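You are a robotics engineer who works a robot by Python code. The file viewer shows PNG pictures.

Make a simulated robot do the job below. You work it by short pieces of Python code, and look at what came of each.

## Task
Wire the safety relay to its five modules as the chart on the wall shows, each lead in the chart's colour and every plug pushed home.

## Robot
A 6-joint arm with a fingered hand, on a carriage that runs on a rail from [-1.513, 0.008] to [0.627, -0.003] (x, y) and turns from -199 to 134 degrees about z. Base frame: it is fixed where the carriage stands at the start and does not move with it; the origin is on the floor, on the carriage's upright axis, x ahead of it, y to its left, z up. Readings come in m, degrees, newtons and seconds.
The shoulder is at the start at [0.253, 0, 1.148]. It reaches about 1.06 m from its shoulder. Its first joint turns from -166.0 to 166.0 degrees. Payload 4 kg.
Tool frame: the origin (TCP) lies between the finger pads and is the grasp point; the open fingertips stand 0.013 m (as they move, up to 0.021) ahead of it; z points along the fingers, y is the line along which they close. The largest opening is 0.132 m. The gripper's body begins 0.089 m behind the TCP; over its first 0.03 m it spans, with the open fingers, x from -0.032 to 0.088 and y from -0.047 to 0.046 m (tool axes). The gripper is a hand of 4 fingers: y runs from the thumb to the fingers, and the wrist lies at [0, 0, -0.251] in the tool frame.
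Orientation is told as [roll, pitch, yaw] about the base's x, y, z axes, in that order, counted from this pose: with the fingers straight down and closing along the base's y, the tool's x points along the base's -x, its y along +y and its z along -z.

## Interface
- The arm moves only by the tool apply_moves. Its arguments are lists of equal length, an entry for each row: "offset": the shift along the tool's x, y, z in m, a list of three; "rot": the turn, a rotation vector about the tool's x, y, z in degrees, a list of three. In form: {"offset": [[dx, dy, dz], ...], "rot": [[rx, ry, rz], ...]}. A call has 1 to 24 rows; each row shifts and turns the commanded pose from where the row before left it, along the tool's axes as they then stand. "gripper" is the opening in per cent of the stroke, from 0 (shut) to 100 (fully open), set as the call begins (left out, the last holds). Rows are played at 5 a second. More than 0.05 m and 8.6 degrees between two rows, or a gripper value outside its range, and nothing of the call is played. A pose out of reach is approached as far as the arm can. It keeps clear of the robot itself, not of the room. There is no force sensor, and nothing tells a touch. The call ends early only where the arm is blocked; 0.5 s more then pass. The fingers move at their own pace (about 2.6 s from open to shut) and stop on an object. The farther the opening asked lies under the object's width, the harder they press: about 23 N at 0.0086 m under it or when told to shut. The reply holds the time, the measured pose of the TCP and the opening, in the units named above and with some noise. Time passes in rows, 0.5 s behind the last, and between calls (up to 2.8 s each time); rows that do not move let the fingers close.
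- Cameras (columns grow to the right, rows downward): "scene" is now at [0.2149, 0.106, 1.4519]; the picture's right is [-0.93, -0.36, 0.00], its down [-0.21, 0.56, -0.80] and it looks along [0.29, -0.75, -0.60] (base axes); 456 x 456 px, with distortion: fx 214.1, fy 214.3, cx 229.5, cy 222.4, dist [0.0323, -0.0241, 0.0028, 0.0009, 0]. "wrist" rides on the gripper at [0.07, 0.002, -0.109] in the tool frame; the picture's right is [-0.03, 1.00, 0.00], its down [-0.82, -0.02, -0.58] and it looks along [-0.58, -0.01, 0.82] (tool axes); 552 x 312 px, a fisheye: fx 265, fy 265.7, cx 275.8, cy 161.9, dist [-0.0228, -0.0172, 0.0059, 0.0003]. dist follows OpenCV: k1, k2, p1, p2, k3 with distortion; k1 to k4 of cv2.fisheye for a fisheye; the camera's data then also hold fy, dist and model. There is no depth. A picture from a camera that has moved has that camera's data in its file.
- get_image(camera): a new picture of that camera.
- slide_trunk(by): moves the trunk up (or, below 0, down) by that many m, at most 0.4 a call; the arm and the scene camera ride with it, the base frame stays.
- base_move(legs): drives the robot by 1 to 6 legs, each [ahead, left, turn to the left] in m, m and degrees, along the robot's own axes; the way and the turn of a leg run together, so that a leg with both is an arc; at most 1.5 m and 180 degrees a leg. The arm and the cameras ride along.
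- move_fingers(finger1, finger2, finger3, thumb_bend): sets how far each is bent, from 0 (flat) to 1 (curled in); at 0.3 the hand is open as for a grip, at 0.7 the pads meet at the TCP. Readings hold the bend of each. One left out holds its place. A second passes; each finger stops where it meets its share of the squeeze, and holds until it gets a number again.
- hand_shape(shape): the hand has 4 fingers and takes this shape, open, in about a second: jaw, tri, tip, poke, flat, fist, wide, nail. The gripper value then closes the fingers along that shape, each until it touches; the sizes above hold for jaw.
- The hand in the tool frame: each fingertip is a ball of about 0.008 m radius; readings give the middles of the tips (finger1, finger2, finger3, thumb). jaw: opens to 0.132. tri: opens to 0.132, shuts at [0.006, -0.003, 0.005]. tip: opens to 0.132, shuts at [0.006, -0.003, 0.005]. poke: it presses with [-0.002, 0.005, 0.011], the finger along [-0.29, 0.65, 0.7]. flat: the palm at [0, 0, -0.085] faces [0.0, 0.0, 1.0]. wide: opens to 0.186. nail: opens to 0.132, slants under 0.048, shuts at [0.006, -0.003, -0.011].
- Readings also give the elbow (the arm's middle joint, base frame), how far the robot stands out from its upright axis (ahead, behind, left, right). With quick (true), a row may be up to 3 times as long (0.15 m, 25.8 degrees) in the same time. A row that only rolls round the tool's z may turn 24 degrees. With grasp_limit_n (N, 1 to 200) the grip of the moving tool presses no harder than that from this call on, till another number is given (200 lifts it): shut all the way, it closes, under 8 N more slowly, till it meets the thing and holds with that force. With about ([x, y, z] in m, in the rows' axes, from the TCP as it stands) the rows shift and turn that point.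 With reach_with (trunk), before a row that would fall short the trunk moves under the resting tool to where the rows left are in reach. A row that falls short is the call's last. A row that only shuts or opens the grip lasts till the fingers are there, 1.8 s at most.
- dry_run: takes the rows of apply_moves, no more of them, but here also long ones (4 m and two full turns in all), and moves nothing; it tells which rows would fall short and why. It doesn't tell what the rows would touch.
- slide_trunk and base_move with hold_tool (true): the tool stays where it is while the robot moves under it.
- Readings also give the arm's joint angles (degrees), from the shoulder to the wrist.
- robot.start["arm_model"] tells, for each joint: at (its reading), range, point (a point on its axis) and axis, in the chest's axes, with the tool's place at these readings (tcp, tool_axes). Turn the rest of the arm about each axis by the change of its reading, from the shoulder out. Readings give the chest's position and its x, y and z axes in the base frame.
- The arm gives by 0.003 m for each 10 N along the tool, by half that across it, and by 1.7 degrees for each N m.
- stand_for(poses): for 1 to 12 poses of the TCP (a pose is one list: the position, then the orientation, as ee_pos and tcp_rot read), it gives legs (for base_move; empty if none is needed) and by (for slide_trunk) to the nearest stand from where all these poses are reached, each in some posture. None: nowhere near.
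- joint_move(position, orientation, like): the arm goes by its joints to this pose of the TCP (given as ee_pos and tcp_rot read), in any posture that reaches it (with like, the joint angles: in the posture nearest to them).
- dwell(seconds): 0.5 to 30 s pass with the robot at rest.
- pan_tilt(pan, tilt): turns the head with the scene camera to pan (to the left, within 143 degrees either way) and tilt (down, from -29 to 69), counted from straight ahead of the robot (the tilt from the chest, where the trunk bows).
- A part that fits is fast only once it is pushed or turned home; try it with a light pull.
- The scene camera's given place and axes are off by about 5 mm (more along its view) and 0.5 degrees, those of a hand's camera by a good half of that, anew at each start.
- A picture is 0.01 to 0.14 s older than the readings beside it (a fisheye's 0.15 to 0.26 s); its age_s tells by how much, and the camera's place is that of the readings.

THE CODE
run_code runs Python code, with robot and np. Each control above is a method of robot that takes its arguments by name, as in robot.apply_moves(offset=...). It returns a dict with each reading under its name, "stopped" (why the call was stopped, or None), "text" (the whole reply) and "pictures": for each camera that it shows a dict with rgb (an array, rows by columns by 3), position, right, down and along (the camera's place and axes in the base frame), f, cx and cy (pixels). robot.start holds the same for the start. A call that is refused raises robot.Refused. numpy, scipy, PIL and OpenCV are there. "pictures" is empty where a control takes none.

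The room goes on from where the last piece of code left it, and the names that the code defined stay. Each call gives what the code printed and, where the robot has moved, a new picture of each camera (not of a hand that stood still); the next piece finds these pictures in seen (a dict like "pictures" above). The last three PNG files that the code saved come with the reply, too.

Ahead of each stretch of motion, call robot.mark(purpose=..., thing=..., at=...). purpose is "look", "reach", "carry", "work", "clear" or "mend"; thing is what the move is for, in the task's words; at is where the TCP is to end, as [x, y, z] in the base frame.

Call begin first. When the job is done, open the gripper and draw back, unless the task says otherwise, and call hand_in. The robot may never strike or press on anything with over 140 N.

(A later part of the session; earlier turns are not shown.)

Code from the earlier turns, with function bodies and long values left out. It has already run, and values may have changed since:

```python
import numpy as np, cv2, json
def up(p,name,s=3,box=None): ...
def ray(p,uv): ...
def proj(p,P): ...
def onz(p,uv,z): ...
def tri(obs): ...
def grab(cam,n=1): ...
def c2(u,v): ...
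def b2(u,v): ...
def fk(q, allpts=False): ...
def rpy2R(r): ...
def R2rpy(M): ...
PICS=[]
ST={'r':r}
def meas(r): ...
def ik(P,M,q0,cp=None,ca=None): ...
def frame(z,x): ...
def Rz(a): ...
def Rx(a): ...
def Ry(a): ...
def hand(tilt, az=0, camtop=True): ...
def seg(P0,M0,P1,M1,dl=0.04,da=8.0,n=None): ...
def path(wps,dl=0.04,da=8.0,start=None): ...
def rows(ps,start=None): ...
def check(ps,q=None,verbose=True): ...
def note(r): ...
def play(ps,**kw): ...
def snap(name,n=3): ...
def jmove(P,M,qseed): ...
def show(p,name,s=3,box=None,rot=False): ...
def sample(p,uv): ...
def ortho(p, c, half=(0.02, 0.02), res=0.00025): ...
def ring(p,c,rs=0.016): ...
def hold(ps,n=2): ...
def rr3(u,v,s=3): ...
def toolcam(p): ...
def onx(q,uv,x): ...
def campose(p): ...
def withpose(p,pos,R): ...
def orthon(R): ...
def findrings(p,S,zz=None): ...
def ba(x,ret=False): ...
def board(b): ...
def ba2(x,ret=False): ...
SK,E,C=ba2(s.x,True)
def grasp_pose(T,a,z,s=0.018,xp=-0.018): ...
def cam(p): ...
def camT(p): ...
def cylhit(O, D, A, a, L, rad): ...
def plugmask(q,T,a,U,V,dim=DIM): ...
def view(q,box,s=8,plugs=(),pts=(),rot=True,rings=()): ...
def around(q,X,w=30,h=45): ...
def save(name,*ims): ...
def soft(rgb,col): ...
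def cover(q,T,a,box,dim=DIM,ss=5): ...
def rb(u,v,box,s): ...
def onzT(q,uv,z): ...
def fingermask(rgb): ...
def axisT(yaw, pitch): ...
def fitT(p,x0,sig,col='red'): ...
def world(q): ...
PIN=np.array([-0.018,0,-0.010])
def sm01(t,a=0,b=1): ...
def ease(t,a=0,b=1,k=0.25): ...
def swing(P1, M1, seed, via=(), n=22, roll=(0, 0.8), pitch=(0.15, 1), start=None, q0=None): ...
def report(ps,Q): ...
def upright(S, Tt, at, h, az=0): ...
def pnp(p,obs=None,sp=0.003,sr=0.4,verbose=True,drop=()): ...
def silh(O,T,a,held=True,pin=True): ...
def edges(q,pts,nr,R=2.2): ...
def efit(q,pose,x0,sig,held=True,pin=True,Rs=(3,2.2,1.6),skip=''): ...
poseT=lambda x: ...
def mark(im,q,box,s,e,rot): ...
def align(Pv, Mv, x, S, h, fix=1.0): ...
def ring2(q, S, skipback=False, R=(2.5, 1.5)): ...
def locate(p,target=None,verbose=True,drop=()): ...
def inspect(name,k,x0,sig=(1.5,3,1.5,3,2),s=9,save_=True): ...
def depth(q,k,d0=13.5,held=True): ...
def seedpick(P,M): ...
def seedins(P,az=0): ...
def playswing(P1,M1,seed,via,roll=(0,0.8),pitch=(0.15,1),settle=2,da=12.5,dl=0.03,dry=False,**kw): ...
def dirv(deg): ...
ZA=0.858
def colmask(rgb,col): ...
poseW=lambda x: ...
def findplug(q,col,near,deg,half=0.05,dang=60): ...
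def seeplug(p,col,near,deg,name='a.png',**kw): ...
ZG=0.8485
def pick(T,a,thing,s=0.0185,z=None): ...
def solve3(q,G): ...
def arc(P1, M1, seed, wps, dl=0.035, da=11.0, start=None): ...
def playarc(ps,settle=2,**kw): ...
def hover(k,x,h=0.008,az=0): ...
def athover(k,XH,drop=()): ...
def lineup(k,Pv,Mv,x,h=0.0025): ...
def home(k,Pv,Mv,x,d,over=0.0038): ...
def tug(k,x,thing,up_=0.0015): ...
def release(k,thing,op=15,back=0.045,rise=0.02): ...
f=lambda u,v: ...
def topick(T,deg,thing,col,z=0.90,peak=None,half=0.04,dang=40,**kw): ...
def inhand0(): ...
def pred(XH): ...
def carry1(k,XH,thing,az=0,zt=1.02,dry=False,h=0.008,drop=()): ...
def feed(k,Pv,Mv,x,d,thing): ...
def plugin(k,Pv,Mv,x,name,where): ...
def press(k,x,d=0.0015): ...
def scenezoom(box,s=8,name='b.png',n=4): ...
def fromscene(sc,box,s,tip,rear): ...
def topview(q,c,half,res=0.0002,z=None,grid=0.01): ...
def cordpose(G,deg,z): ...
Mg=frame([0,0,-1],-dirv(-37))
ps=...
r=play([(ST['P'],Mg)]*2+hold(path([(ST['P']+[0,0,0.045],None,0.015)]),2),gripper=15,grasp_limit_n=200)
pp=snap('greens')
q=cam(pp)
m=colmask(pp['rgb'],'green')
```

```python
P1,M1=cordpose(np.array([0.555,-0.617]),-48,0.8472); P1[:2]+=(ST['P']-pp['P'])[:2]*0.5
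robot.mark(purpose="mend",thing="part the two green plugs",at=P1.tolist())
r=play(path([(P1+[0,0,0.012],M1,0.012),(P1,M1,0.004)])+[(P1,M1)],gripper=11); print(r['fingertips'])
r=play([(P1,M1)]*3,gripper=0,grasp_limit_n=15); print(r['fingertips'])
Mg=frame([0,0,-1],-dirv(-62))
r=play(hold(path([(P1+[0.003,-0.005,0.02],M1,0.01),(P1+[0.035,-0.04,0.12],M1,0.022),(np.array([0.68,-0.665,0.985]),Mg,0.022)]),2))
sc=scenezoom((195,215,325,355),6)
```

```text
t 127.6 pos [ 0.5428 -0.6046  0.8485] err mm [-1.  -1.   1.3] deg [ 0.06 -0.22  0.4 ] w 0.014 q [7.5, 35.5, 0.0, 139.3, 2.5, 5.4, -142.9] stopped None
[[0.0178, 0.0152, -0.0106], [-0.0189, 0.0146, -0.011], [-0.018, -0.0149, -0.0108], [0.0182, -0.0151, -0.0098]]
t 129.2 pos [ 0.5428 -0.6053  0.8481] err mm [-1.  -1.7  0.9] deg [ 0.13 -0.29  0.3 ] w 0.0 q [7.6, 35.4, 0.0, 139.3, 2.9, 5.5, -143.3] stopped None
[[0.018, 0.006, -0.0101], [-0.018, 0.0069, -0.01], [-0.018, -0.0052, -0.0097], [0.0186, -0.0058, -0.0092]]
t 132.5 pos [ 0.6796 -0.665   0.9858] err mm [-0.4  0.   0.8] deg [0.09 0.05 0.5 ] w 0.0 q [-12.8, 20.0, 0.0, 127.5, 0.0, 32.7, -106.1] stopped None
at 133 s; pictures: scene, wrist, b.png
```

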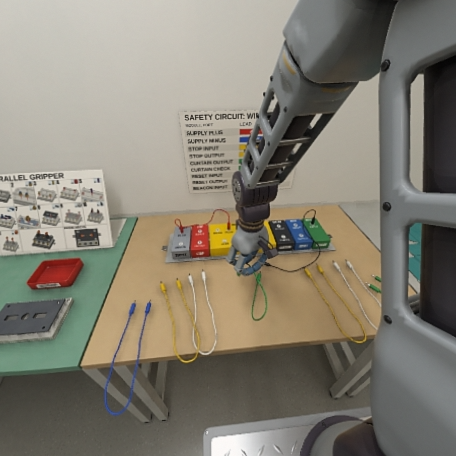

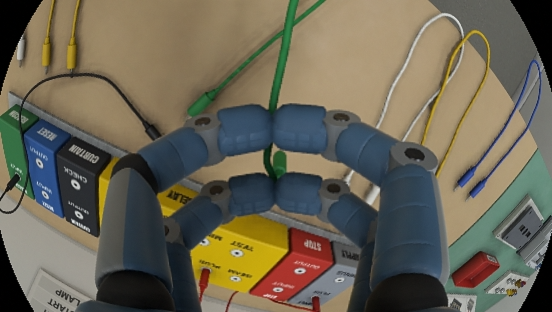

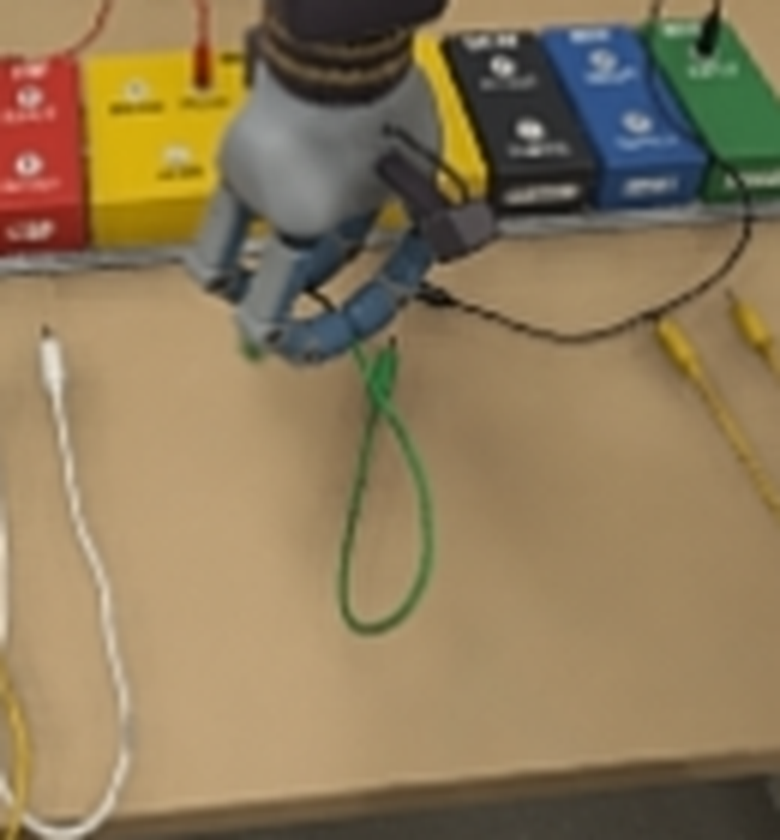

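```python
Mg=frame([0,0,-1],-dirv(-80))
r=play(hold(path([(np.array([0.71,-0.66,0.955]),Mg,0.015),(np.array([0.715,-0.635,0.90]),Mg,0.015),(np.array([0.712,-0.60,0.856]),Mg,0.014)]),1))
P1,M1=grasp_pose(np.array([0.6055,-0.782,ZA]),dirv(-42),0.90,0.0205)
robot.mark(purpose="reach",thing="the black lead's second plug",at=[P1[0],P1[1],ZG])
r=play([(ST['P'],Mg)]*2+hold(path([(ST['P']+[0,0,0.03],None,0.015),(ST['P']+[-0.02,-0.02,0.055],None,0.02),(P1,M1,0.028)]),3),gripper=15,grasp_limit_n=200); print(r['fingertips'])
p=snap('pre_black'); T,a=seeplug(p,'black',[0.585,-0.765],-42,half=0.03,dang=40)
```

```text
t 138.4 pos [ 0.7111 -0.5998  0.8585] err mm [-0.9  0.2  2.5] deg [0.08 0.12 0.3 ] w 0.0 q [-19.8, 34.2, 0.0, 137.7, -0.4, 8.3, -80.5] stopped None
t 142.4 pos [ 0.5664 -0.7461  0.8994] err mm [-0.1  0.8 -0.6] deg [-0.27 -0.16  0.3 ] w 0.02 q [2.5, 36.0, 0.0, 116.7, 0.4, 27.1, -141.7] stopped None
[[0.0181, 0.0183, -0.0109], [-0.0184, 0.0176, -0.0114], [-0.0168, -0.0176, -0.0108], [0.0187, -0.0176, -0.0113]]
black plug [ 613.4 -795.7  -33.2] score 284 in tool [-67.9  -5.7  41.8]
at 142 s; pictures: scene, wrist, a.png
```

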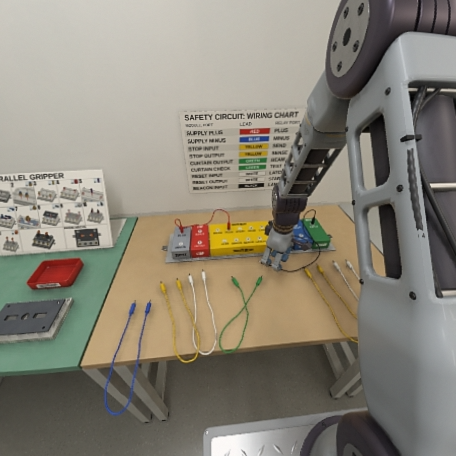

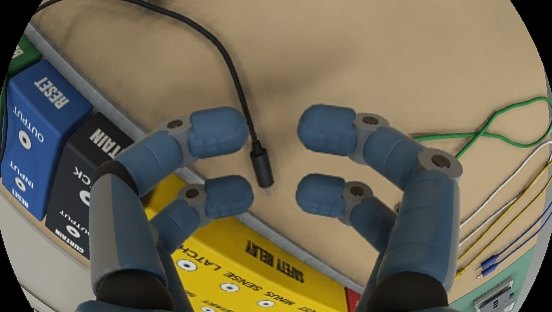

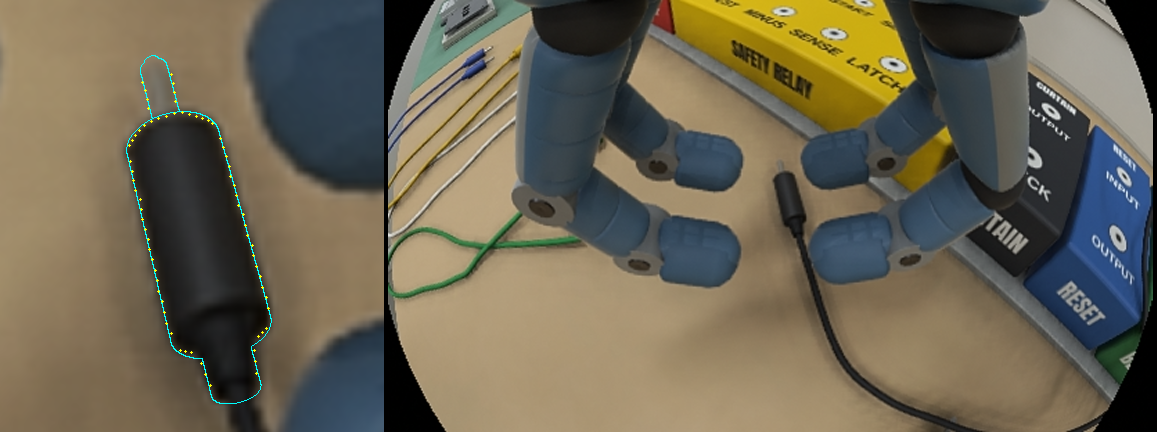

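```python
def pick(T,a,thing,s=0.0205,z=None,dyaw=0,op=None):
    z=ZG if z is None else z; p=PICS[-1]
    G=T-a*(0.014+s); a2=Rz(dyaw)@a
    P,M=grasp_pose(G+a2*(0.014+s),a2,z,s,-0.018); P[:2]+=(ST['P']-p['P'])[:2]*0.5-M[:2,1]*0.0005
    robot.mark(purpose="reach",thing=thing,at=P.tolist())
    Pa=P+[0,0,0.016]; Pb=P+[0,0,0.004]; kw={} if op is None else dict(gripper=op)
    r=play(path([(Pa,M,0.012),(Pb,M,0.006),(P,M,0.002)])+[(P,M)],**kw); print(r['fingertips'])
    r=play([(P,M)]*3,gripper=0,grasp_limit_n=8)
    if r['grip_width']>0.0035 or r['fingertips'][1][1]-r['fingertips'][2][1]>0.0255: r=play([(P,M)]*3)
    print(r['fingertips']); return inhand0()
XH=pick(T,a,"the black lead's second plug",dyaw=-5,z=0.8482)
```

```text
t 144.3 pos [ 0.5693 -0.7671  0.8489] err mm [-0.9 -0.6  0.7] deg [ 0.08 -0.06  0.21] w 0.02 q [1.9, 43.6, 0.0, 112.2, 0.4, 24.3, -144.8] stopped None
[[0.0181, 0.0183, -0.0109], [-0.0184, 0.0176, -0.0114], [-0.0168, -0.0176, -0.0108], [0.0187, -0.0176, -0.0113]]
t 146.2 pos [ 0.569  -0.7668  0.8486] err mm [-1.2 -0.3  0.4] deg [ 0.02 -0.14  0.21] w 0.001 q [2.0, 43.6, 0.0, 112.2, 0.3, 24.3, -144.8] stopped None
[[0.0183, 0.0062, -0.0095], [-0.0179, 0.0107, -0.0129], [-0.0181, -0.0109, -0.0109], [0.0191, -0.0079, -0.0092]]
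in hand [-52.51   1.29  -9.31   1.27  -0.04]
at 146 s; pictures: scene, wrist, a.png
```

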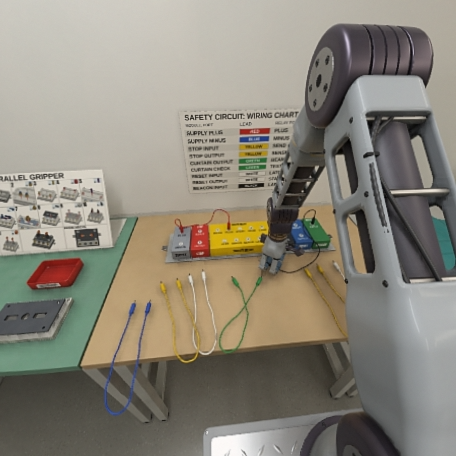

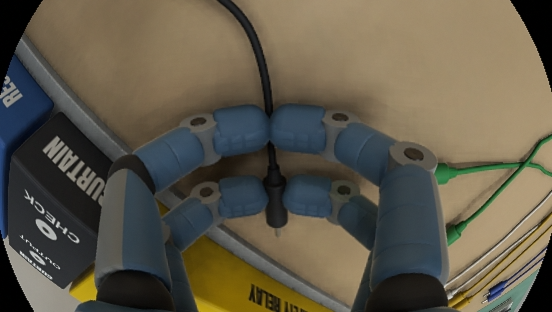

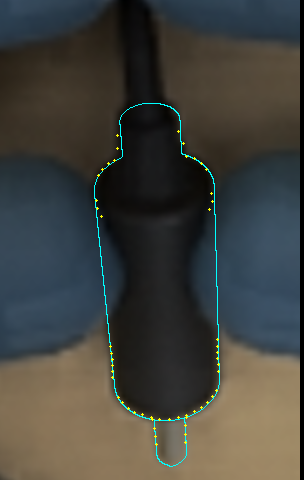

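```python
def carry2(k,k1,XH,thing,az=0,top=1.15,yb=-1.03,zlow=1.0,ylow=-1.005,dry=False,h=0.008,drop=(),zin=0.965,wps=None):
    x=pred(XH); P1,M1=hover(k,x,h,az); G0=ST['P']+ST['M']@PIN; G1=P1+M1@PIN; S=SK[k]; S1_=SK[k1]; sg=np.sign(S1_[0]-S[0])
    xt=S[0]+sg*0.03
    if wps is None:
        wps=[(G0+[0,0,0.035],0,0.0),([G0[0]*0.6+xt*0.4,(G0[1]-0.93)/2+0.02,top-0.08],2,0.55),([xt,-0.93,top],22,0.98),([S[0]+sg*0.012,yb,(top+zlow)/2+0.005],45,1),([G1[0],ylow,zlow],70,1),([G1[0],G1[1]-0.008,zin+0.005],88,1)]
    ps,Q=arc(P1,M1,seedins(P1),wps,dl=0.042,da=12.5)
    G=np.array([P+M@PIN for P,M in ps]); print('rows',len(ps),'farthest from first plug %.3f'%np.linalg.norm(G-S1_-[0,0,0.04],axis=1).max())
    if dry: report(ps,Q); return
    robot.mark(purpose="carry",thing=thing,at=P1.tolist())
    r=playarc(ps,settle=3,grasp_limit_n=200,gripper=0); print(r['fingertips'])
    return athover(k,x,drop)
Pv,Mv,x=carry2('rB5','beaB',XH,"the black lead's second plug, to the relay's LAMP")
```

```text
rows 31 farthest from first plug 0.282
t 150.9 pos [ 0.5733 -0.8714  1.1003] err mm [ 1.5 -0.1 -0.6] deg [-0.15 -0.33  0.39] w 0.0 q [1.2, 27.6, 0.0, 93.0, 0.2, 50.3, 28.8] stopped None
t 154.3 pos [ 0.5717 -0.9399  0.9639] err mm [-0.2  1.6  1.9] deg [-0.2  -0.21  0.1 ] w 0.0 q [2.1, 58.3, 0.0, 119.8, -2.8, -88.3, 90.3] stopped None
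[[0.0182, 0.0052, -0.0098], [-0.0173, 0.0095, -0.0121], [-0.0174, -0.0101, -0.0121], [0.0189, -0.0079, -0.0101]]
pnp [-0.3 -2.8  0.3] [ 0.01  0.06 -0.04] {'stopB': [0.0, 0.0], 'rB1': [0.0, 0.1], 'rB4': [-0.0, -0.0], 'rB5': [0.1, 0.1], 'resB': [0.0, -0.0], 'rF1': [-0.1, -0.1], 'resF': [-0.1, -0.0]}
in hand [-52.5    0.95  -9.26   0.97  -0.3 ]
tip - socket mm [-0.76  0.49 10.14] lean [-0.9  0.1]
at 154 s; pictures: scene, wrist, a.png
```

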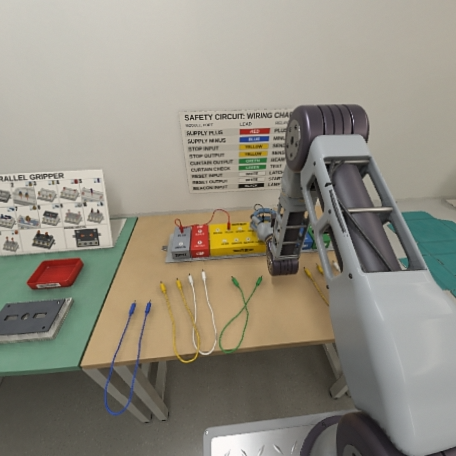

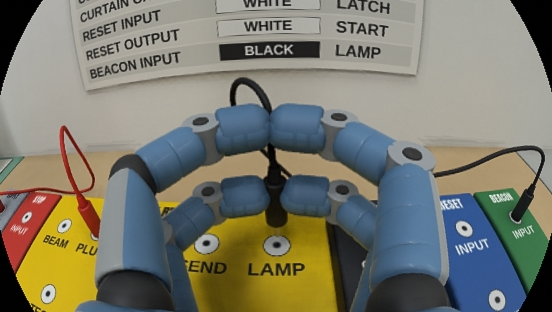

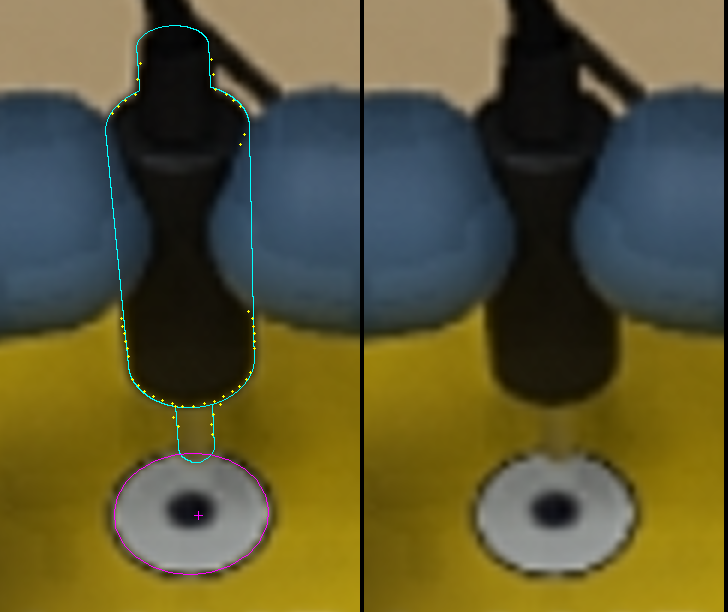

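```python
RES={}
def plugin(k,Pv,Mv,x,name,where,dmin=13.6):
    xb=x.copy(); xb[2]+=0.3; err=Pv+Mv@(xb[:3]/1000)-SK[k]; lean=np.degrees(np.linalg.norm((Mv@axisT(*x[3:]))[:2]))
    if np.linalg.norm(err[:2])>0.0015 or lean>2:
        Pv,Mv,xb,err,ok=lineup(k,Pv,Mv,x)
        if not ok or np.linalg.norm(err[:2])>0.002: print('NOT LINED UP'); return None
    dd,Pv,Mv,x2=feed(k,Pv,Mv,xb,0.007,"push the %s plug into %s"%(name,where))
    if dd<3.3 or abs(x2[0]-xb[0])>1.8: print('NOT IN'); return xb
    dd,Pv,x2=home(k,Pv,Mv,xb,0.007,over=0.0058)
    lag=ST['r']['ee_pos'][2]-ST['P'][2]
    if dd<dmin and lag<0.0062: dd=press(k,xb,0.0015)
    if dd<dmin: print('NOT HOME'); return xb
    d2=tug(k,xb,"check the %s plug in %s with a light pull"%(name,where)); print('RESULT',k,dd,d2); RES[k]=(dd,d2); return xb
xb=plugin('rB5',Pv,Mv,x,'black',"the relay's LAMP")
```

```text
tip - socket mm [-0.76  0.19 10.15] lean deg [-0.9  0.1]
t 156.4 pos [ 0.5733 -0.9419  0.9479] err mm [ 0.6 -0.2  3.1] deg [-0.13 -0.14  0.2 ] w 0.0 q [2.0, 60.6, 0.0, 118.5, -2.7, -89.3, 90.1] stopped None
[[0.0182, 0.0052, -0.0098], [-0.0176, 0.0109, -0.0116], [-0.0174, -0.0101, -0.0121], [0.0189, -0.0079, -0.0101]]
pnp [-0.7 -1.6 -0. ] [ 0.09  0.08 -0.12] {'stopB': [0.0, 0.0], 'rB1': [0.1, 0.0], 'rB5': [0.1, 0.1], 'resB': [0.0, -0.1], 'rF1': [0.0, -0.0], 'rF2': [-0.1, -0.0], 'resF': [-0.1, -0.0]}
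in hand [-52.7    1.13  -9.2    1.24  -0.88]
tip - socket mm [-0.06 -0.11 -6.49] lean [-1.2  0.8] | unslipped [ 0.12 -0.35 -6.29]
depth 6.0 hand z 0.9477
t 158.3 pos [ 0.5731 -0.9404  0.9389] err mm [0.5 1.  6.9] deg [-0.45 -0.13  0.2 ] w 0.0 q [2.0, 61.9, 0.0, 117.9, -2.7, -90.2, 90.1] stopped None
[[0.0182, 0.0052, -0.0098], [-0.0176, 0.0109, -0.0116], [-0.0174, -0.0101, -0.0121], [0.0189, -0.0079, -0.0101]]
pnp [-0.5 -2.2  1.3] [ 0.08  0.11 -0.14] {'stopB': [0.1, -0.1], 'rB1': [-0.0, 0.1], 'rB5': [0.1, 0.1], 'resB': [0.0, -0.1], 'rF1': [0.0, 0.0], 'rF2': [-0.2, -0.1], 'resF': [-0.1, -0.0]}
in hand [-52.29   1.    -8.62   0.72  -1.39]
tip - socket mm [  0.01  -0.1  -13.75] lean [-0.7  1. ] | unslipped [  0.07   0.24 -13.97]
depth 13.25 hand z 0.9401
NOT HOME
at 158 s; pictures: scene, wrist, a.png
```

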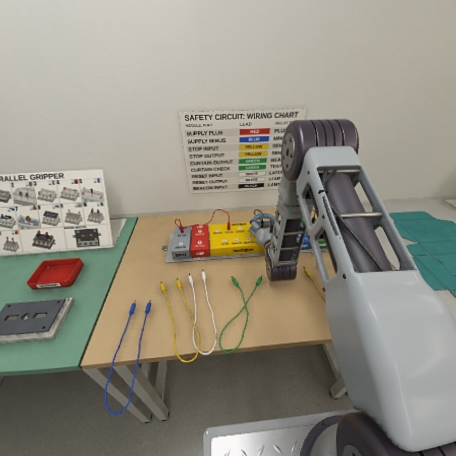

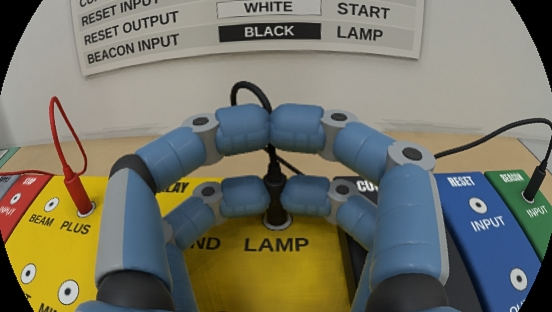

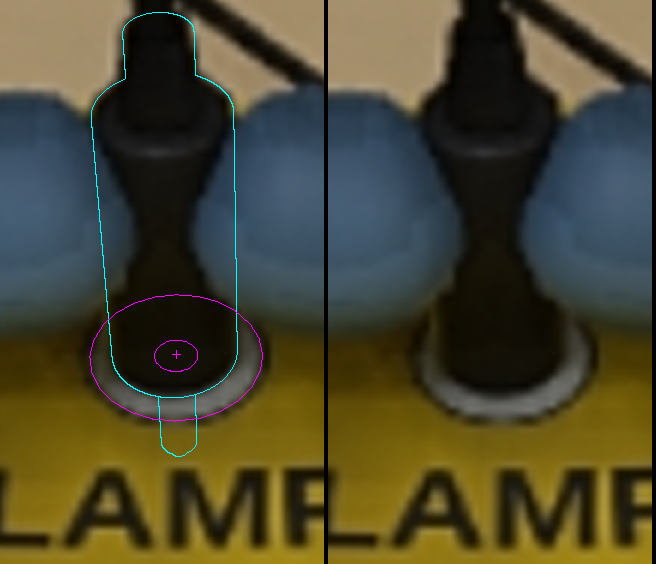

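```python
dd=press('rB5',xb,0.001)
```

```text
t 159.2 pos [ 0.5732 -0.9407  0.9388] err mm [0.6 0.7 7.8] deg [-0.36 -0.1   0.1 ] w 0.0 q [2.0, 61.8, 0.0, 117.9, -2.6, -90.1, 90.1] stopped None
[[0.0182, 0.0052, -0.0098], [-0.0176, 0.0109, -0.0116], [-0.0174, -0.0101, -0.0121], [0.0189, -0.0079, -0.0101]]
pnp [-0.7 -2.1  1.3] [ 0.06  0.09 -0.07] {'stopB': [0.1, -0.1], 'rB1': [-0.0, 0.1], 'rB5': [0.1, 0.0], 'resB': [0.0, -0.0], 'rF1': [0.0, -0.0], 'rF2': [-0.2, -0.0], 'resF': [-0.1, -0.0]}
in hand [-52.19   1.13  -8.72   0.86  -1.4 ]
tip - socket mm [ -0.05  -0.12 -13.76] lean [-0.9  1.1] | unslipped [  0.13   0.12 -14.08]
depth 13.21 hand z 0.9399
at 159 s; pictures: scene, wrist, a.png
```

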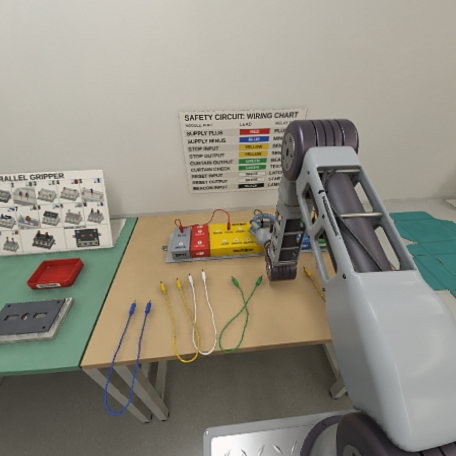

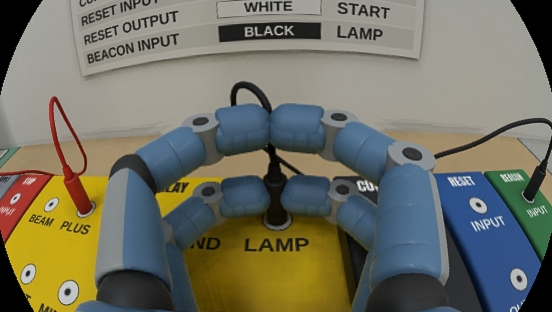

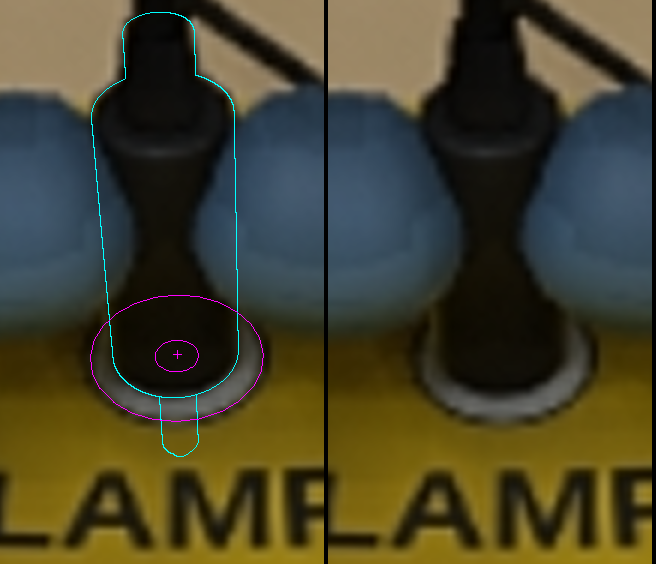

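```python
def tug(k,x,thing,up_=0.0015,back=None):
    back=np.clip(ST['r']['ee_pos'][2]-ST['P'][2]-ST.get('bias',0),0.002,0.008) if back is None else back
    robot.mark(purpose="work",thing=thing,at=(ST['P']+[0,0,back+up_]).tolist())
    play(path([(ST['P']+[0,0,back-0.0003],None,0.003)]))
    r=play(hold(path([(ST['P'],None),(ST['P']+[0,0,up_+0.0003],None,0.001)]),3),grasp_limit_n=2); print(r['fingertips'])
    p=snap('pull_'+k); q,Pv,Mv,obs=locate(p,k); dd=depth(q,k); print('after pull: depth',dd,'hand z',Pv[2].round(4))
    save('b.png',view(q,(248,160,302,254),6,[(SK[k]-[0,0,0.014],np.array([0,0,-1.]))],rot=False),view(q,(248,160,302,254),6,rot=False)); return dd
tug('rB5',xb,"check the black plug in the relay's LAMP with a light pull",back=0.0066)
```

```text
t 160.0 pos [ 0.5731 -0.9402  0.9391] err mm [0.5 1.2 1.8] deg [-0.21 -0.2   0.2 ] w 0.0 q [2.0, 61.6, 0.0, 118.2, -2.7, -89.9, 90.1] stopped None
t 161.6 pos [ 0.5732 -0.9407  0.9398] err mm [0.6 0.7 0.7] deg [ 0.15 -0.2   0.4 ] w 0.0 q [2.0, 61.4, 0.0, 118.4, -2.7, -89.7, 90.1] stopped None
[[0.017, 0.0048, -0.0088], [-0.018, 0.0116, -0.0104], [-0.0175, -0.0111, -0.0109], [0.0196, -0.0083, -0.009]]
pnp [-0.  -0.8  0.8] [ 0.03  0.19 -0.34] {'stopB': [0.1, -0.0], 'rB1': [0.0, 0.1], 'rB5': [0.0, 0.0], 'resB': [0.1, -0.0], 'rF1': [0.0, 0.0], 'rF2': [-0.1, -0.0], 'resF': [-0.1, -0.0]}
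after pull: depth 13.37 hand z 0.9405
at 162 s; pictures: scene, wrist, b.png
```

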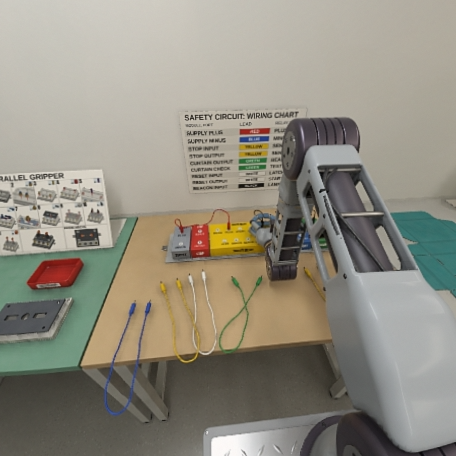

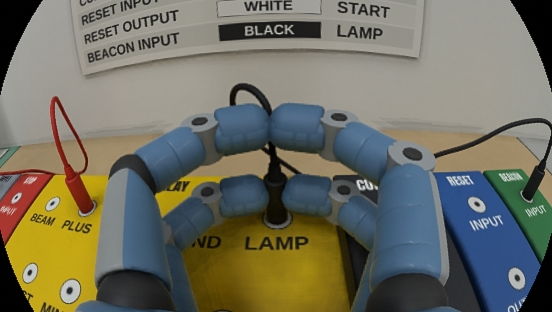

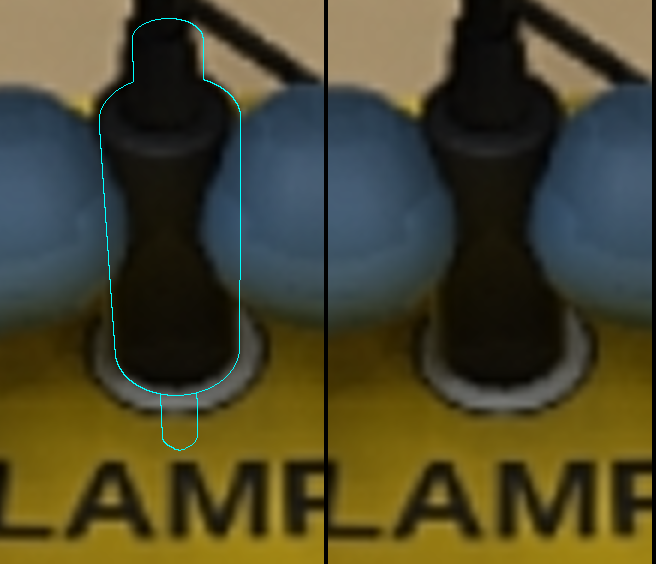

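```python
release('rB5',"the black plug in the relay's LAMP")
sc=grab('scene',3)
T,deg=fromscene(sc,(0,0),1,(232.5,276.5),(238,287))
import shutil; shutil.copy('a.png','c.png')
T,a=topick(T,deg,"the first green lead's plug",'green',half=0.025)
```

```text
t 164.4 pos [ 0.5721 -0.8978  0.96  ] err mm [-0.5 -1.4  0.9] deg [-0.01 -0.12  0.1 ] w 0.0191 q [2.4, 58.0, 0.0, 126.6, -3.1, -94.6, 89.8] stopped None
[[0.0184, 0.018, -0.0109], [-0.0179, 0.0183, -0.0108], [-0.0179, -0.0188, -0.0108], [0.019, -0.0175, -0.0096]]
pnp [-0.2 -1.6  2. ] [ 0.14  0.09 -0.02] {'stopB': [-0.1, 0.1], 'rB1': [-0.0, 0.0], 'rB3': [0.1, -0.0], 'rB5': [0.1, 0.1], 'stopF': [0.0, -0.1], 'rF1': [0.0, -0.0], 'rF4': [-0.1, -0.0], 'resF': [0.0, -0.1]}
depth 13.45
[ 0.7154 -0.7363  0.858 ] -72.82615283631755 0.04544096044320588
t 167.5 pos [ 0.6932 -0.7403  0.9547] err mm [0.4 0.8 0.6] deg [-0.36  0.05 -0.04] w 0.0191 q [-12.4, 24.7, 0.0, 131.4, -4.3, 2.4, -7.0] stopped None
t 170.0 pos [ 0.6998 -0.6855  0.9018] err mm [-0.1  0.7  1.8] deg [-0.1  -0.03  0.13] w 0.0191 q [-14.7, 32.5, 0.0, 125.0, 0.0, 22.4, -93.2] stopped None
green plug [ 718.6 -740.3  -68.7] score 324 in tool [-57.8   1.7  43.9]
at 170 s; pictures: scene, wrist, c.png, a.png
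```

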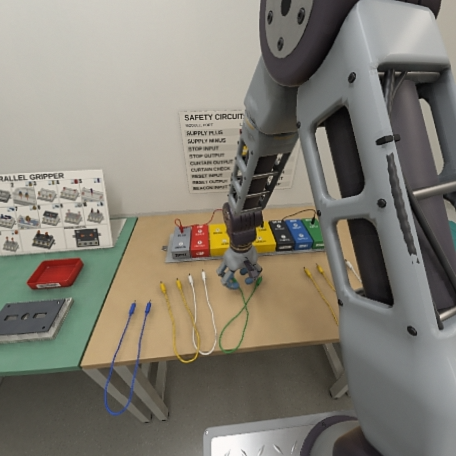

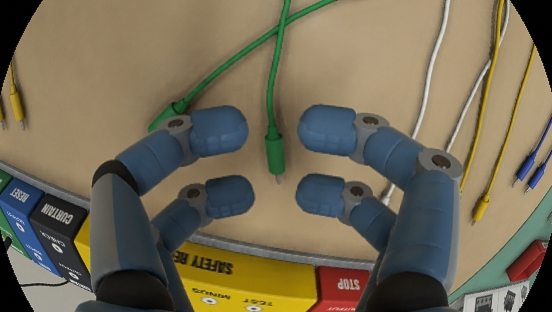

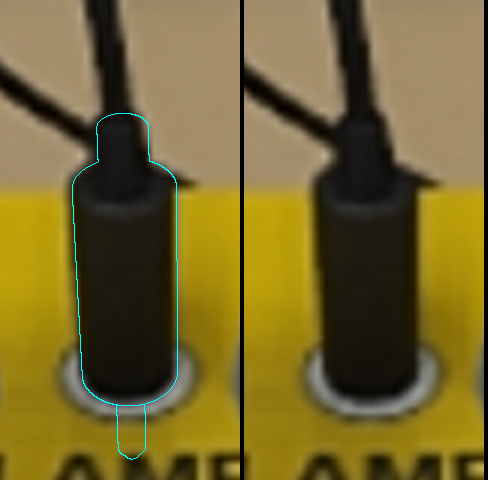

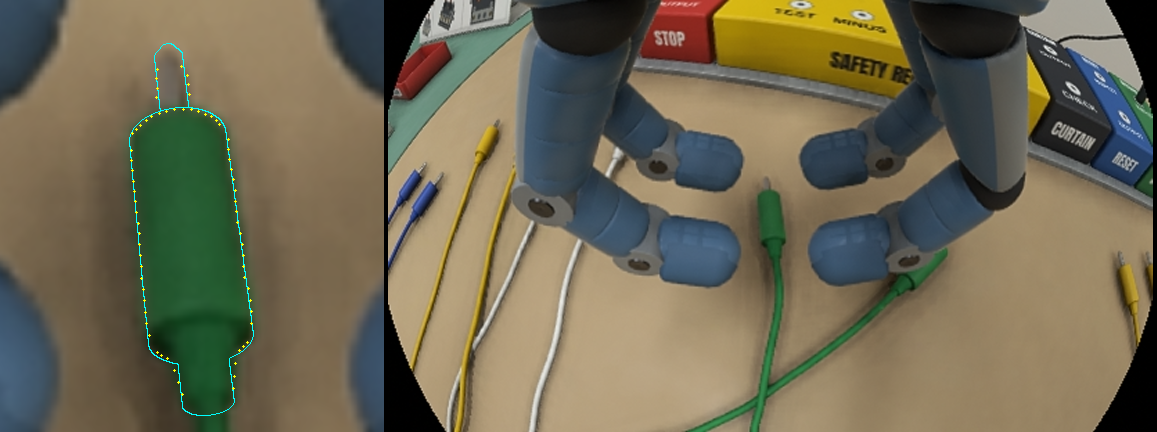

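```python
def okgrip(x):
    t=np.array(ST['r']['fingertips']); return 0.019<t[1,1]-t[2,1]<0.0255 and -57<x[0]<-48 and abs(x[3])<6
XH=pick(T,a,"the first green lead's plug",z=0.8482); shutil.copy('a.png','c.png')
if okgrip(XH): Pv,Mv,x=carry1('curB',XH,"the green lead's plug, to CURTAIN OUTPUT",az=0)
```

```text
t 171.9 pos [ 0.699  -0.6912  0.8472] err mm [-0.2  0.7 -1. ] deg [ 0.    0.   -0.07] w 0.0191 q [-14.4, 39.8, 0.0, 123.5, 0.0, 16.7, -97.4] stopped None
[[0.0184, 0.018, -0.0109], [-0.0179, 0.0183, -0.0108], [-0.0179, -0.0188, -0.0108], [0.019, -0.0175, -0.0096]]
t 173.7 pos [ 0.699  -0.6913  0.8474] err mm [-0.2  0.6 -0.8] deg [ 0.    0.   -0.07] w 0.0019 q [-14.4, 39.7, 0.0, 123.5, 0.0, 16.7, -97.4] stopped None
[[0.0182, 0.005, -0.0118], [-0.0173, 0.0126, -0.0125], [-0.0184, -0.0106, -0.0122], [0.019, -0.0052, -0.0112]]
in hand [-51.38   0.25  -9.75   0.18   0.01]
t 177.1 pos [ 0.6312 -0.8173  1.005 ] err mm [0.3 0.6 0.5] deg [ 0.11 -0.11  0.06] w 0.0 q [-4.9, 25.1, 0.0, 117.2, -2.5, 18.0, 24.5] stopped None
t 180.0 pos [ 0.5018 -0.9416  0.9592] err mm [-0.1 -0.2 -1.7] deg [ 0.03 -0.23  0.1 ] w 0.0 q [11.2, 58.7, 0.0, 118.1, -11.8, -86.8, 89.8] stopped None
[[0.0175, 0.0026, -0.012], [-0.0184, 0.0101, -0.0118], [-0.0184, -0.0106, -0.0122], [0.0192, -0.0041, -0.0123]]
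pnp [-0.5 -2.   2.6] [ 0.1   0.07 -0.17] {'rB1': [0.0, 0.0], 'rB3': [0.0, 0.1], 'curB': [0.0, -0.0], 'rF2': [-0.1, -0.0], 'rF3': [-0.0, -0.1]}
in hand [-51.37   0.26  -8.32   1.07  -0.24]
tip - socket mm [-1.44 -1.39  8.83] lean [-2.   0.4]
at 180 s; pictures: scene, wrist, c.png, a.png
```

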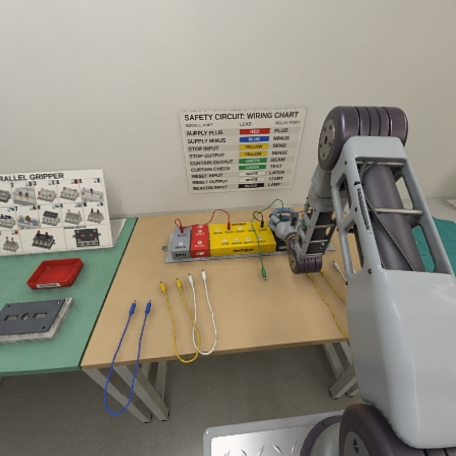

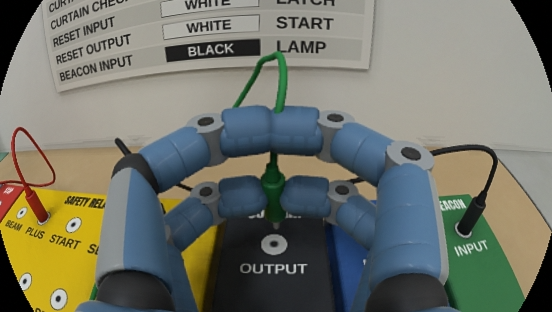

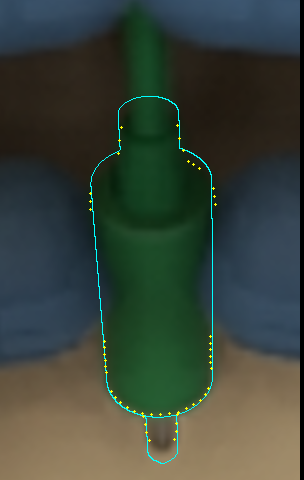

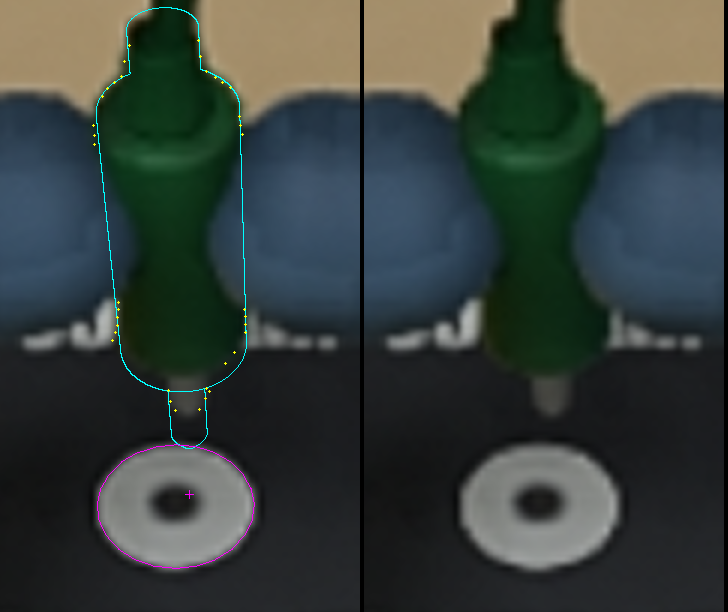

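```python
def poseP(x):  # plug by the point between the pinching fingers: s to the tip, y, z, yaw, pitch
    a_=axisT(x[3],x[4]); return np.array([-0.018,x[1]/1000,x[2]/1000])+a_*x[0]/1000,a_
p=PICS[-1]; qT=camT(p); ims=[]
for p0 in (6,12):
    x5,e=efit(qT,poseP,[33.4,0,-9.3,1,p0],[.7,2,1,3,10],Rs=(3,2.2,1.6)); print(x5.round(2),poseP(x5)[0]*1000)
    box=(250,95,300,240); ims.append(mark(view(qT,box,6,[poseP(x5)],rot=False),qT,box,6,e,False))
pb=dict(qT); pb['rgb']=np.clip((qT['rgb']/255.)**0.7*255*1.15,0,255).astype(np.uint8)
save('a.png',*ims,view(pb,box,6,rot=False))
```

```text
[32.76 -0.36 -8.48  1.21  6.31] [-50.5569   0.3312  -4.8765]
[32.74 -0.36 -8.51  1.22  6.4 ] [-50.533    0.3357  -4.8586]
at 180 s; pictures: a.png
```

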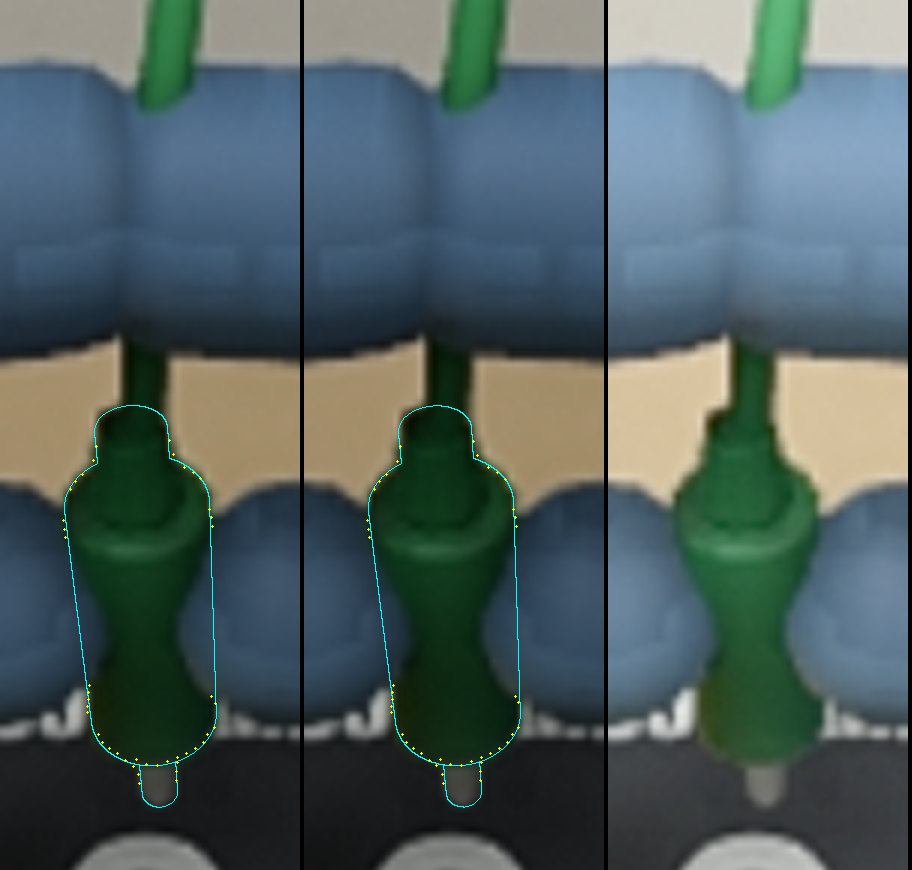

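```python
def p2t(x5): T_,a_=poseP(x5); return np.r_[T_*1000,x5[3],x5[4]]
def athover(k,XH,drop=(),s0=None):
    p=snap('hov_'+k); q,Pv,Mv,obs=locate(p,k,drop=drop); qT=camT(p); s0=-XH[0]-18 if s0 is None else s0; best=None
    for p0 in (0,5,-5):
        x5,e=efit(qT,poseP,[s0,XH[1]*0.3,-9.1,XH[3],p0],[.25,2,1.2,3,8],Rs=(3,2.2,1.6))
        pts,nr,tag=silh(qT['position'],*poseP(x5)); E_,n_,w_=edges(qT,pts,nr,1.6); sc_=(w_*np.exp(-(((proj(qT,pts)-E_)*n_).sum(1)/0.5)**2)).sum()
        if best is None or sc_>best[0]+1: best=(sc_,x5,e)
    sc_,x5,e=best; x=p2t(x5); print('in hand',x.round(2),'at pinch',x5[:3].round(2),'score',round(sc_,1))
    Tw=Pv+Mv@(x[:3]/1000); aw=Mv@axisT(*x[3:]); print('tip - socket mm',((Tw-SK[k])*1000).round(2),'lean',np.degrees(aw[:2]).round(1))
    box=(245,160,305,262); s=6; qb=dict(q); qb['rgb']=np.clip((q['rgb']/255.)**0.75*255*1.1,0,255).astype(np.uint8)
    save('a.png',mark(view(q,box,s,[(Tw,aw)],rot=False,rings=[(SK[k],0.008)],pts=[np.r_[Tw[:2],SK[k][2]]]),q,box,s,e,False),view(qb,box,s,rot=False))
    return Pv,Mv,x
Pv,Mv,x=athover('curB',pred(XH),s0=33.9)
Pv,Mv,xb,err,ok=lineup('curB',Pv,Mv,x,h=0.003)
q=locate(PICS[-1],'curB',verbose=False)[0]; Tw=Pv+Mv@(xb[:3]/1000); aw=Mv@axisT(*xb[3:])
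save('b.png',view(q,(250,195,300,255),8,[(Tw,aw)],rot=False,pts=[np.r_[Tw[:2],SK['curB'][2]]]),view(q,(250,195,300,255),8,rot=False))
```

```text
pnp [-0.9 -2.3  2.9] [ 0.1   0.1  -0.17] {'rB1': [0.0, 0.1], 'rB3': [0.1, 0.0], 'curB': [0.0, -0.0], 'rF2': [-0.1, 0.0], 'rF3': [-0.0, -0.1]}
in hand [-51.56   0.26  -3.25   1.01   6.27] at pinch [33.77 -0.33 -6.94] score 22.9
tip - socket mm [-1.91 -6.78  8.94] lean [-2.  -6.1]
tip - socket mm [-1.91 -7.18  8.94] lean deg [-2.  -6.1]
t 185.1 pos [ 0.502  -0.9411  0.9533] err mm [ 0.  -1.3 -1. ] deg [-0.11 -0.08 -0.07] w 0.0 q [11.2, 56.1, 0.0, 119.4, -12.0, -79.6, 91.9] stopped None
pnp [-1.  -0.8  1.1] [ 0.03  0.09 -0.02] {'rB1': [0.0, 0.0], 'rB3': [0.0, 0.0], 'curB': [0.0, -0.0], 'rF2': [-0.0, 0.0], 'rF3': [-0.0, -0.1]}
in hand [-51.55   0.7   -2.8    1.76   5.98]
tip - socket mm [-0.23  0.04  1.89]
at 185 s; pictures: scene, wrist, a.png, b.png
```

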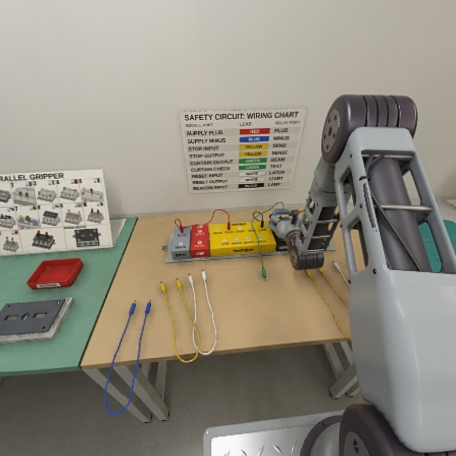

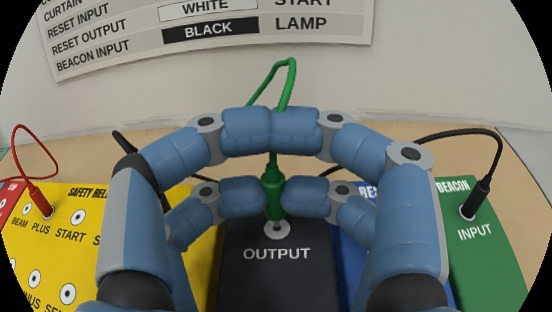

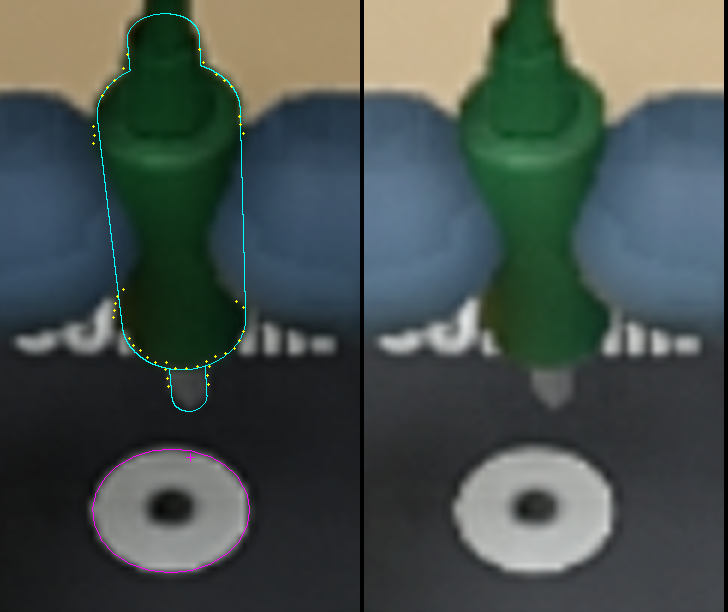

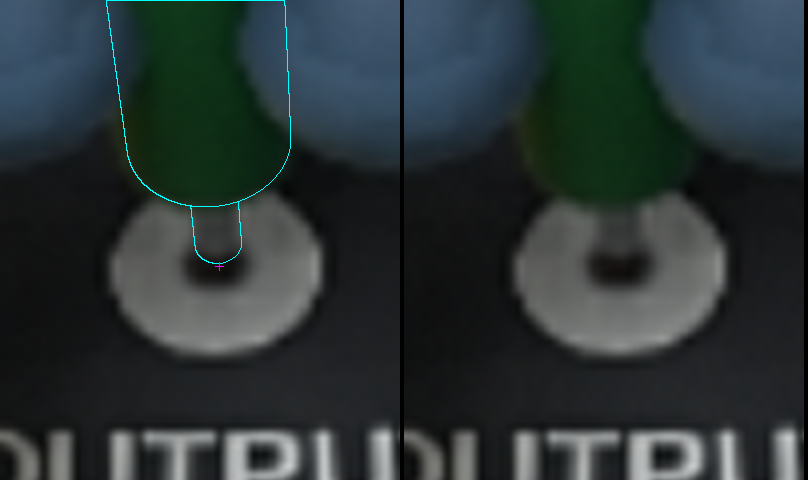

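```python
def insert(k,Pv,Mv,xb,name,where,dmin=13.05):
    ST['bias']=float(np.clip(ST['r']['ee_pos'][2]-ST['P'][2],-0.001,0.001))*0.7
    dd,Pv,Mv,x2=feed(k,Pv,Mv,xb,0.007,"push the %s plug into %s"%(name,where))
    if dd<3.3 or abs(x2[0]-xb[0])>2.0: print('NOT IN'); return False
    over=float(np.clip(0.0048+(5.6-dd)*0.0006,0.0045,0.006))
    dd,Pv,x2=home(k,Pv,Mv,xb,0.007,over=over)
    lag=ST['r']['ee_pos'][2]-ST['P'][2]-ST['bias']
    if (dd<13.6 and lag<0.005) or lag<0.004: dd=press(k,xb,0.0015)
    if dd<dmin: print('NOT HOME'); return False
    d2=tug(k,xb,"check the %s plug in %s with a light pull"%(name,where)); print('RESULT',k,dd,d2); RES[k]=(dd,d2); return d2>12.9
def plugin(k,Pv,Mv,x,name,where):
    xb=x.copy(); xb[2]+=0.3; err=Pv+Mv@(xb[:3]/1000)-SK[k]; lean=np.degrees(np.linalg.norm((Mv@axisT(*x[3:]))[:2]))
    if np.linalg.norm(err[:2])>0.0015 or lean>2:
        Pv,Mv,xb,err,ok=lineup(k,Pv,Mv,x,h=0.003)
        if not ok or np.linalg.norm(err[:2])>0.002: print('NOT LINED UP'); return False
    ST['xb']=xb; return insert(k,Pv,Mv,xb,name,where)
ok=insert('curB',Pv,Mv,xb,'green','CURTAIN OUTPUT')
```

```text
tip - socket mm [-0.23  0.04  1.89] lean deg [-0.9  0.1]
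t 186.8 pos [ 0.5012 -0.9412  0.946 ] err mm [-1.  -1.4  0.6] deg [-0.22 -0.13  0.23] w 0.0 q [11.2, 57.1, 0.0, 118.9, -12.0, -80.1, 91.8] stopped None
[[0.0175, 0.0026, -0.012], [-0.0184, 0.0101, -0.0118], [-0.0184, -0.0106, -0.0122], [0.0192, -0.0041, -0.0123]]
pnp [ 0.4 -1.6  1.4] [ 0.13  0.07 -0.26] {'rB1': [0.1, 0.1], 'rB3': [-0.0, 0.1], 'curB': [0.0, 0.0], 'rF2': [0.0, -0.1], 'rF3': [-0.1, -0.1]}
in hand [-51.24   0.58  -3.1    1.72   6.36]
tip - socket mm [ 0.12 -0.47 -4.97] lean [-0.8 -0.3] | unslipped [ 0.01 -0.73 -5.32]
depth 4.3 hand z 0.9471
t 188.7 pos [ 0.502  -0.9398  0.9377] err mm [-0.2 -0.5  4.8] deg [-0.41 -0.07  0.03] w 0.0 q [11.2, 58.3, 0.0, 118.3, -11.9, -81.0, 91.7] stopped None
[[0.0175, 0.0026, -0.012], [-0.0184, 0.0101, -0.0118], [-0.0184, -0.0106, -0.0122], [0.0181, -0.0043, -0.0122]]
pnp [-0.1 -2.4  1.6] [ 0.06  0.03 -0.16] {'rB1': [0.0, 0.0], 'rB3': [0.1, -0.0], 'rF2': [-0.1, 0.0], 'rF3': [-0.0, -0.0]}
in hand [-50.68   0.88  -2.75   1.87   5.52]
tip - socket mm [  0.32  -0.65 -12.46] lean [-0.9  0.3] | unslipped [  0.51  -0.51 -13.33]
depth 11.35 hand z 0.9392
NOT HOME
at 189 s; pictures: scene, wrist, a.png
```

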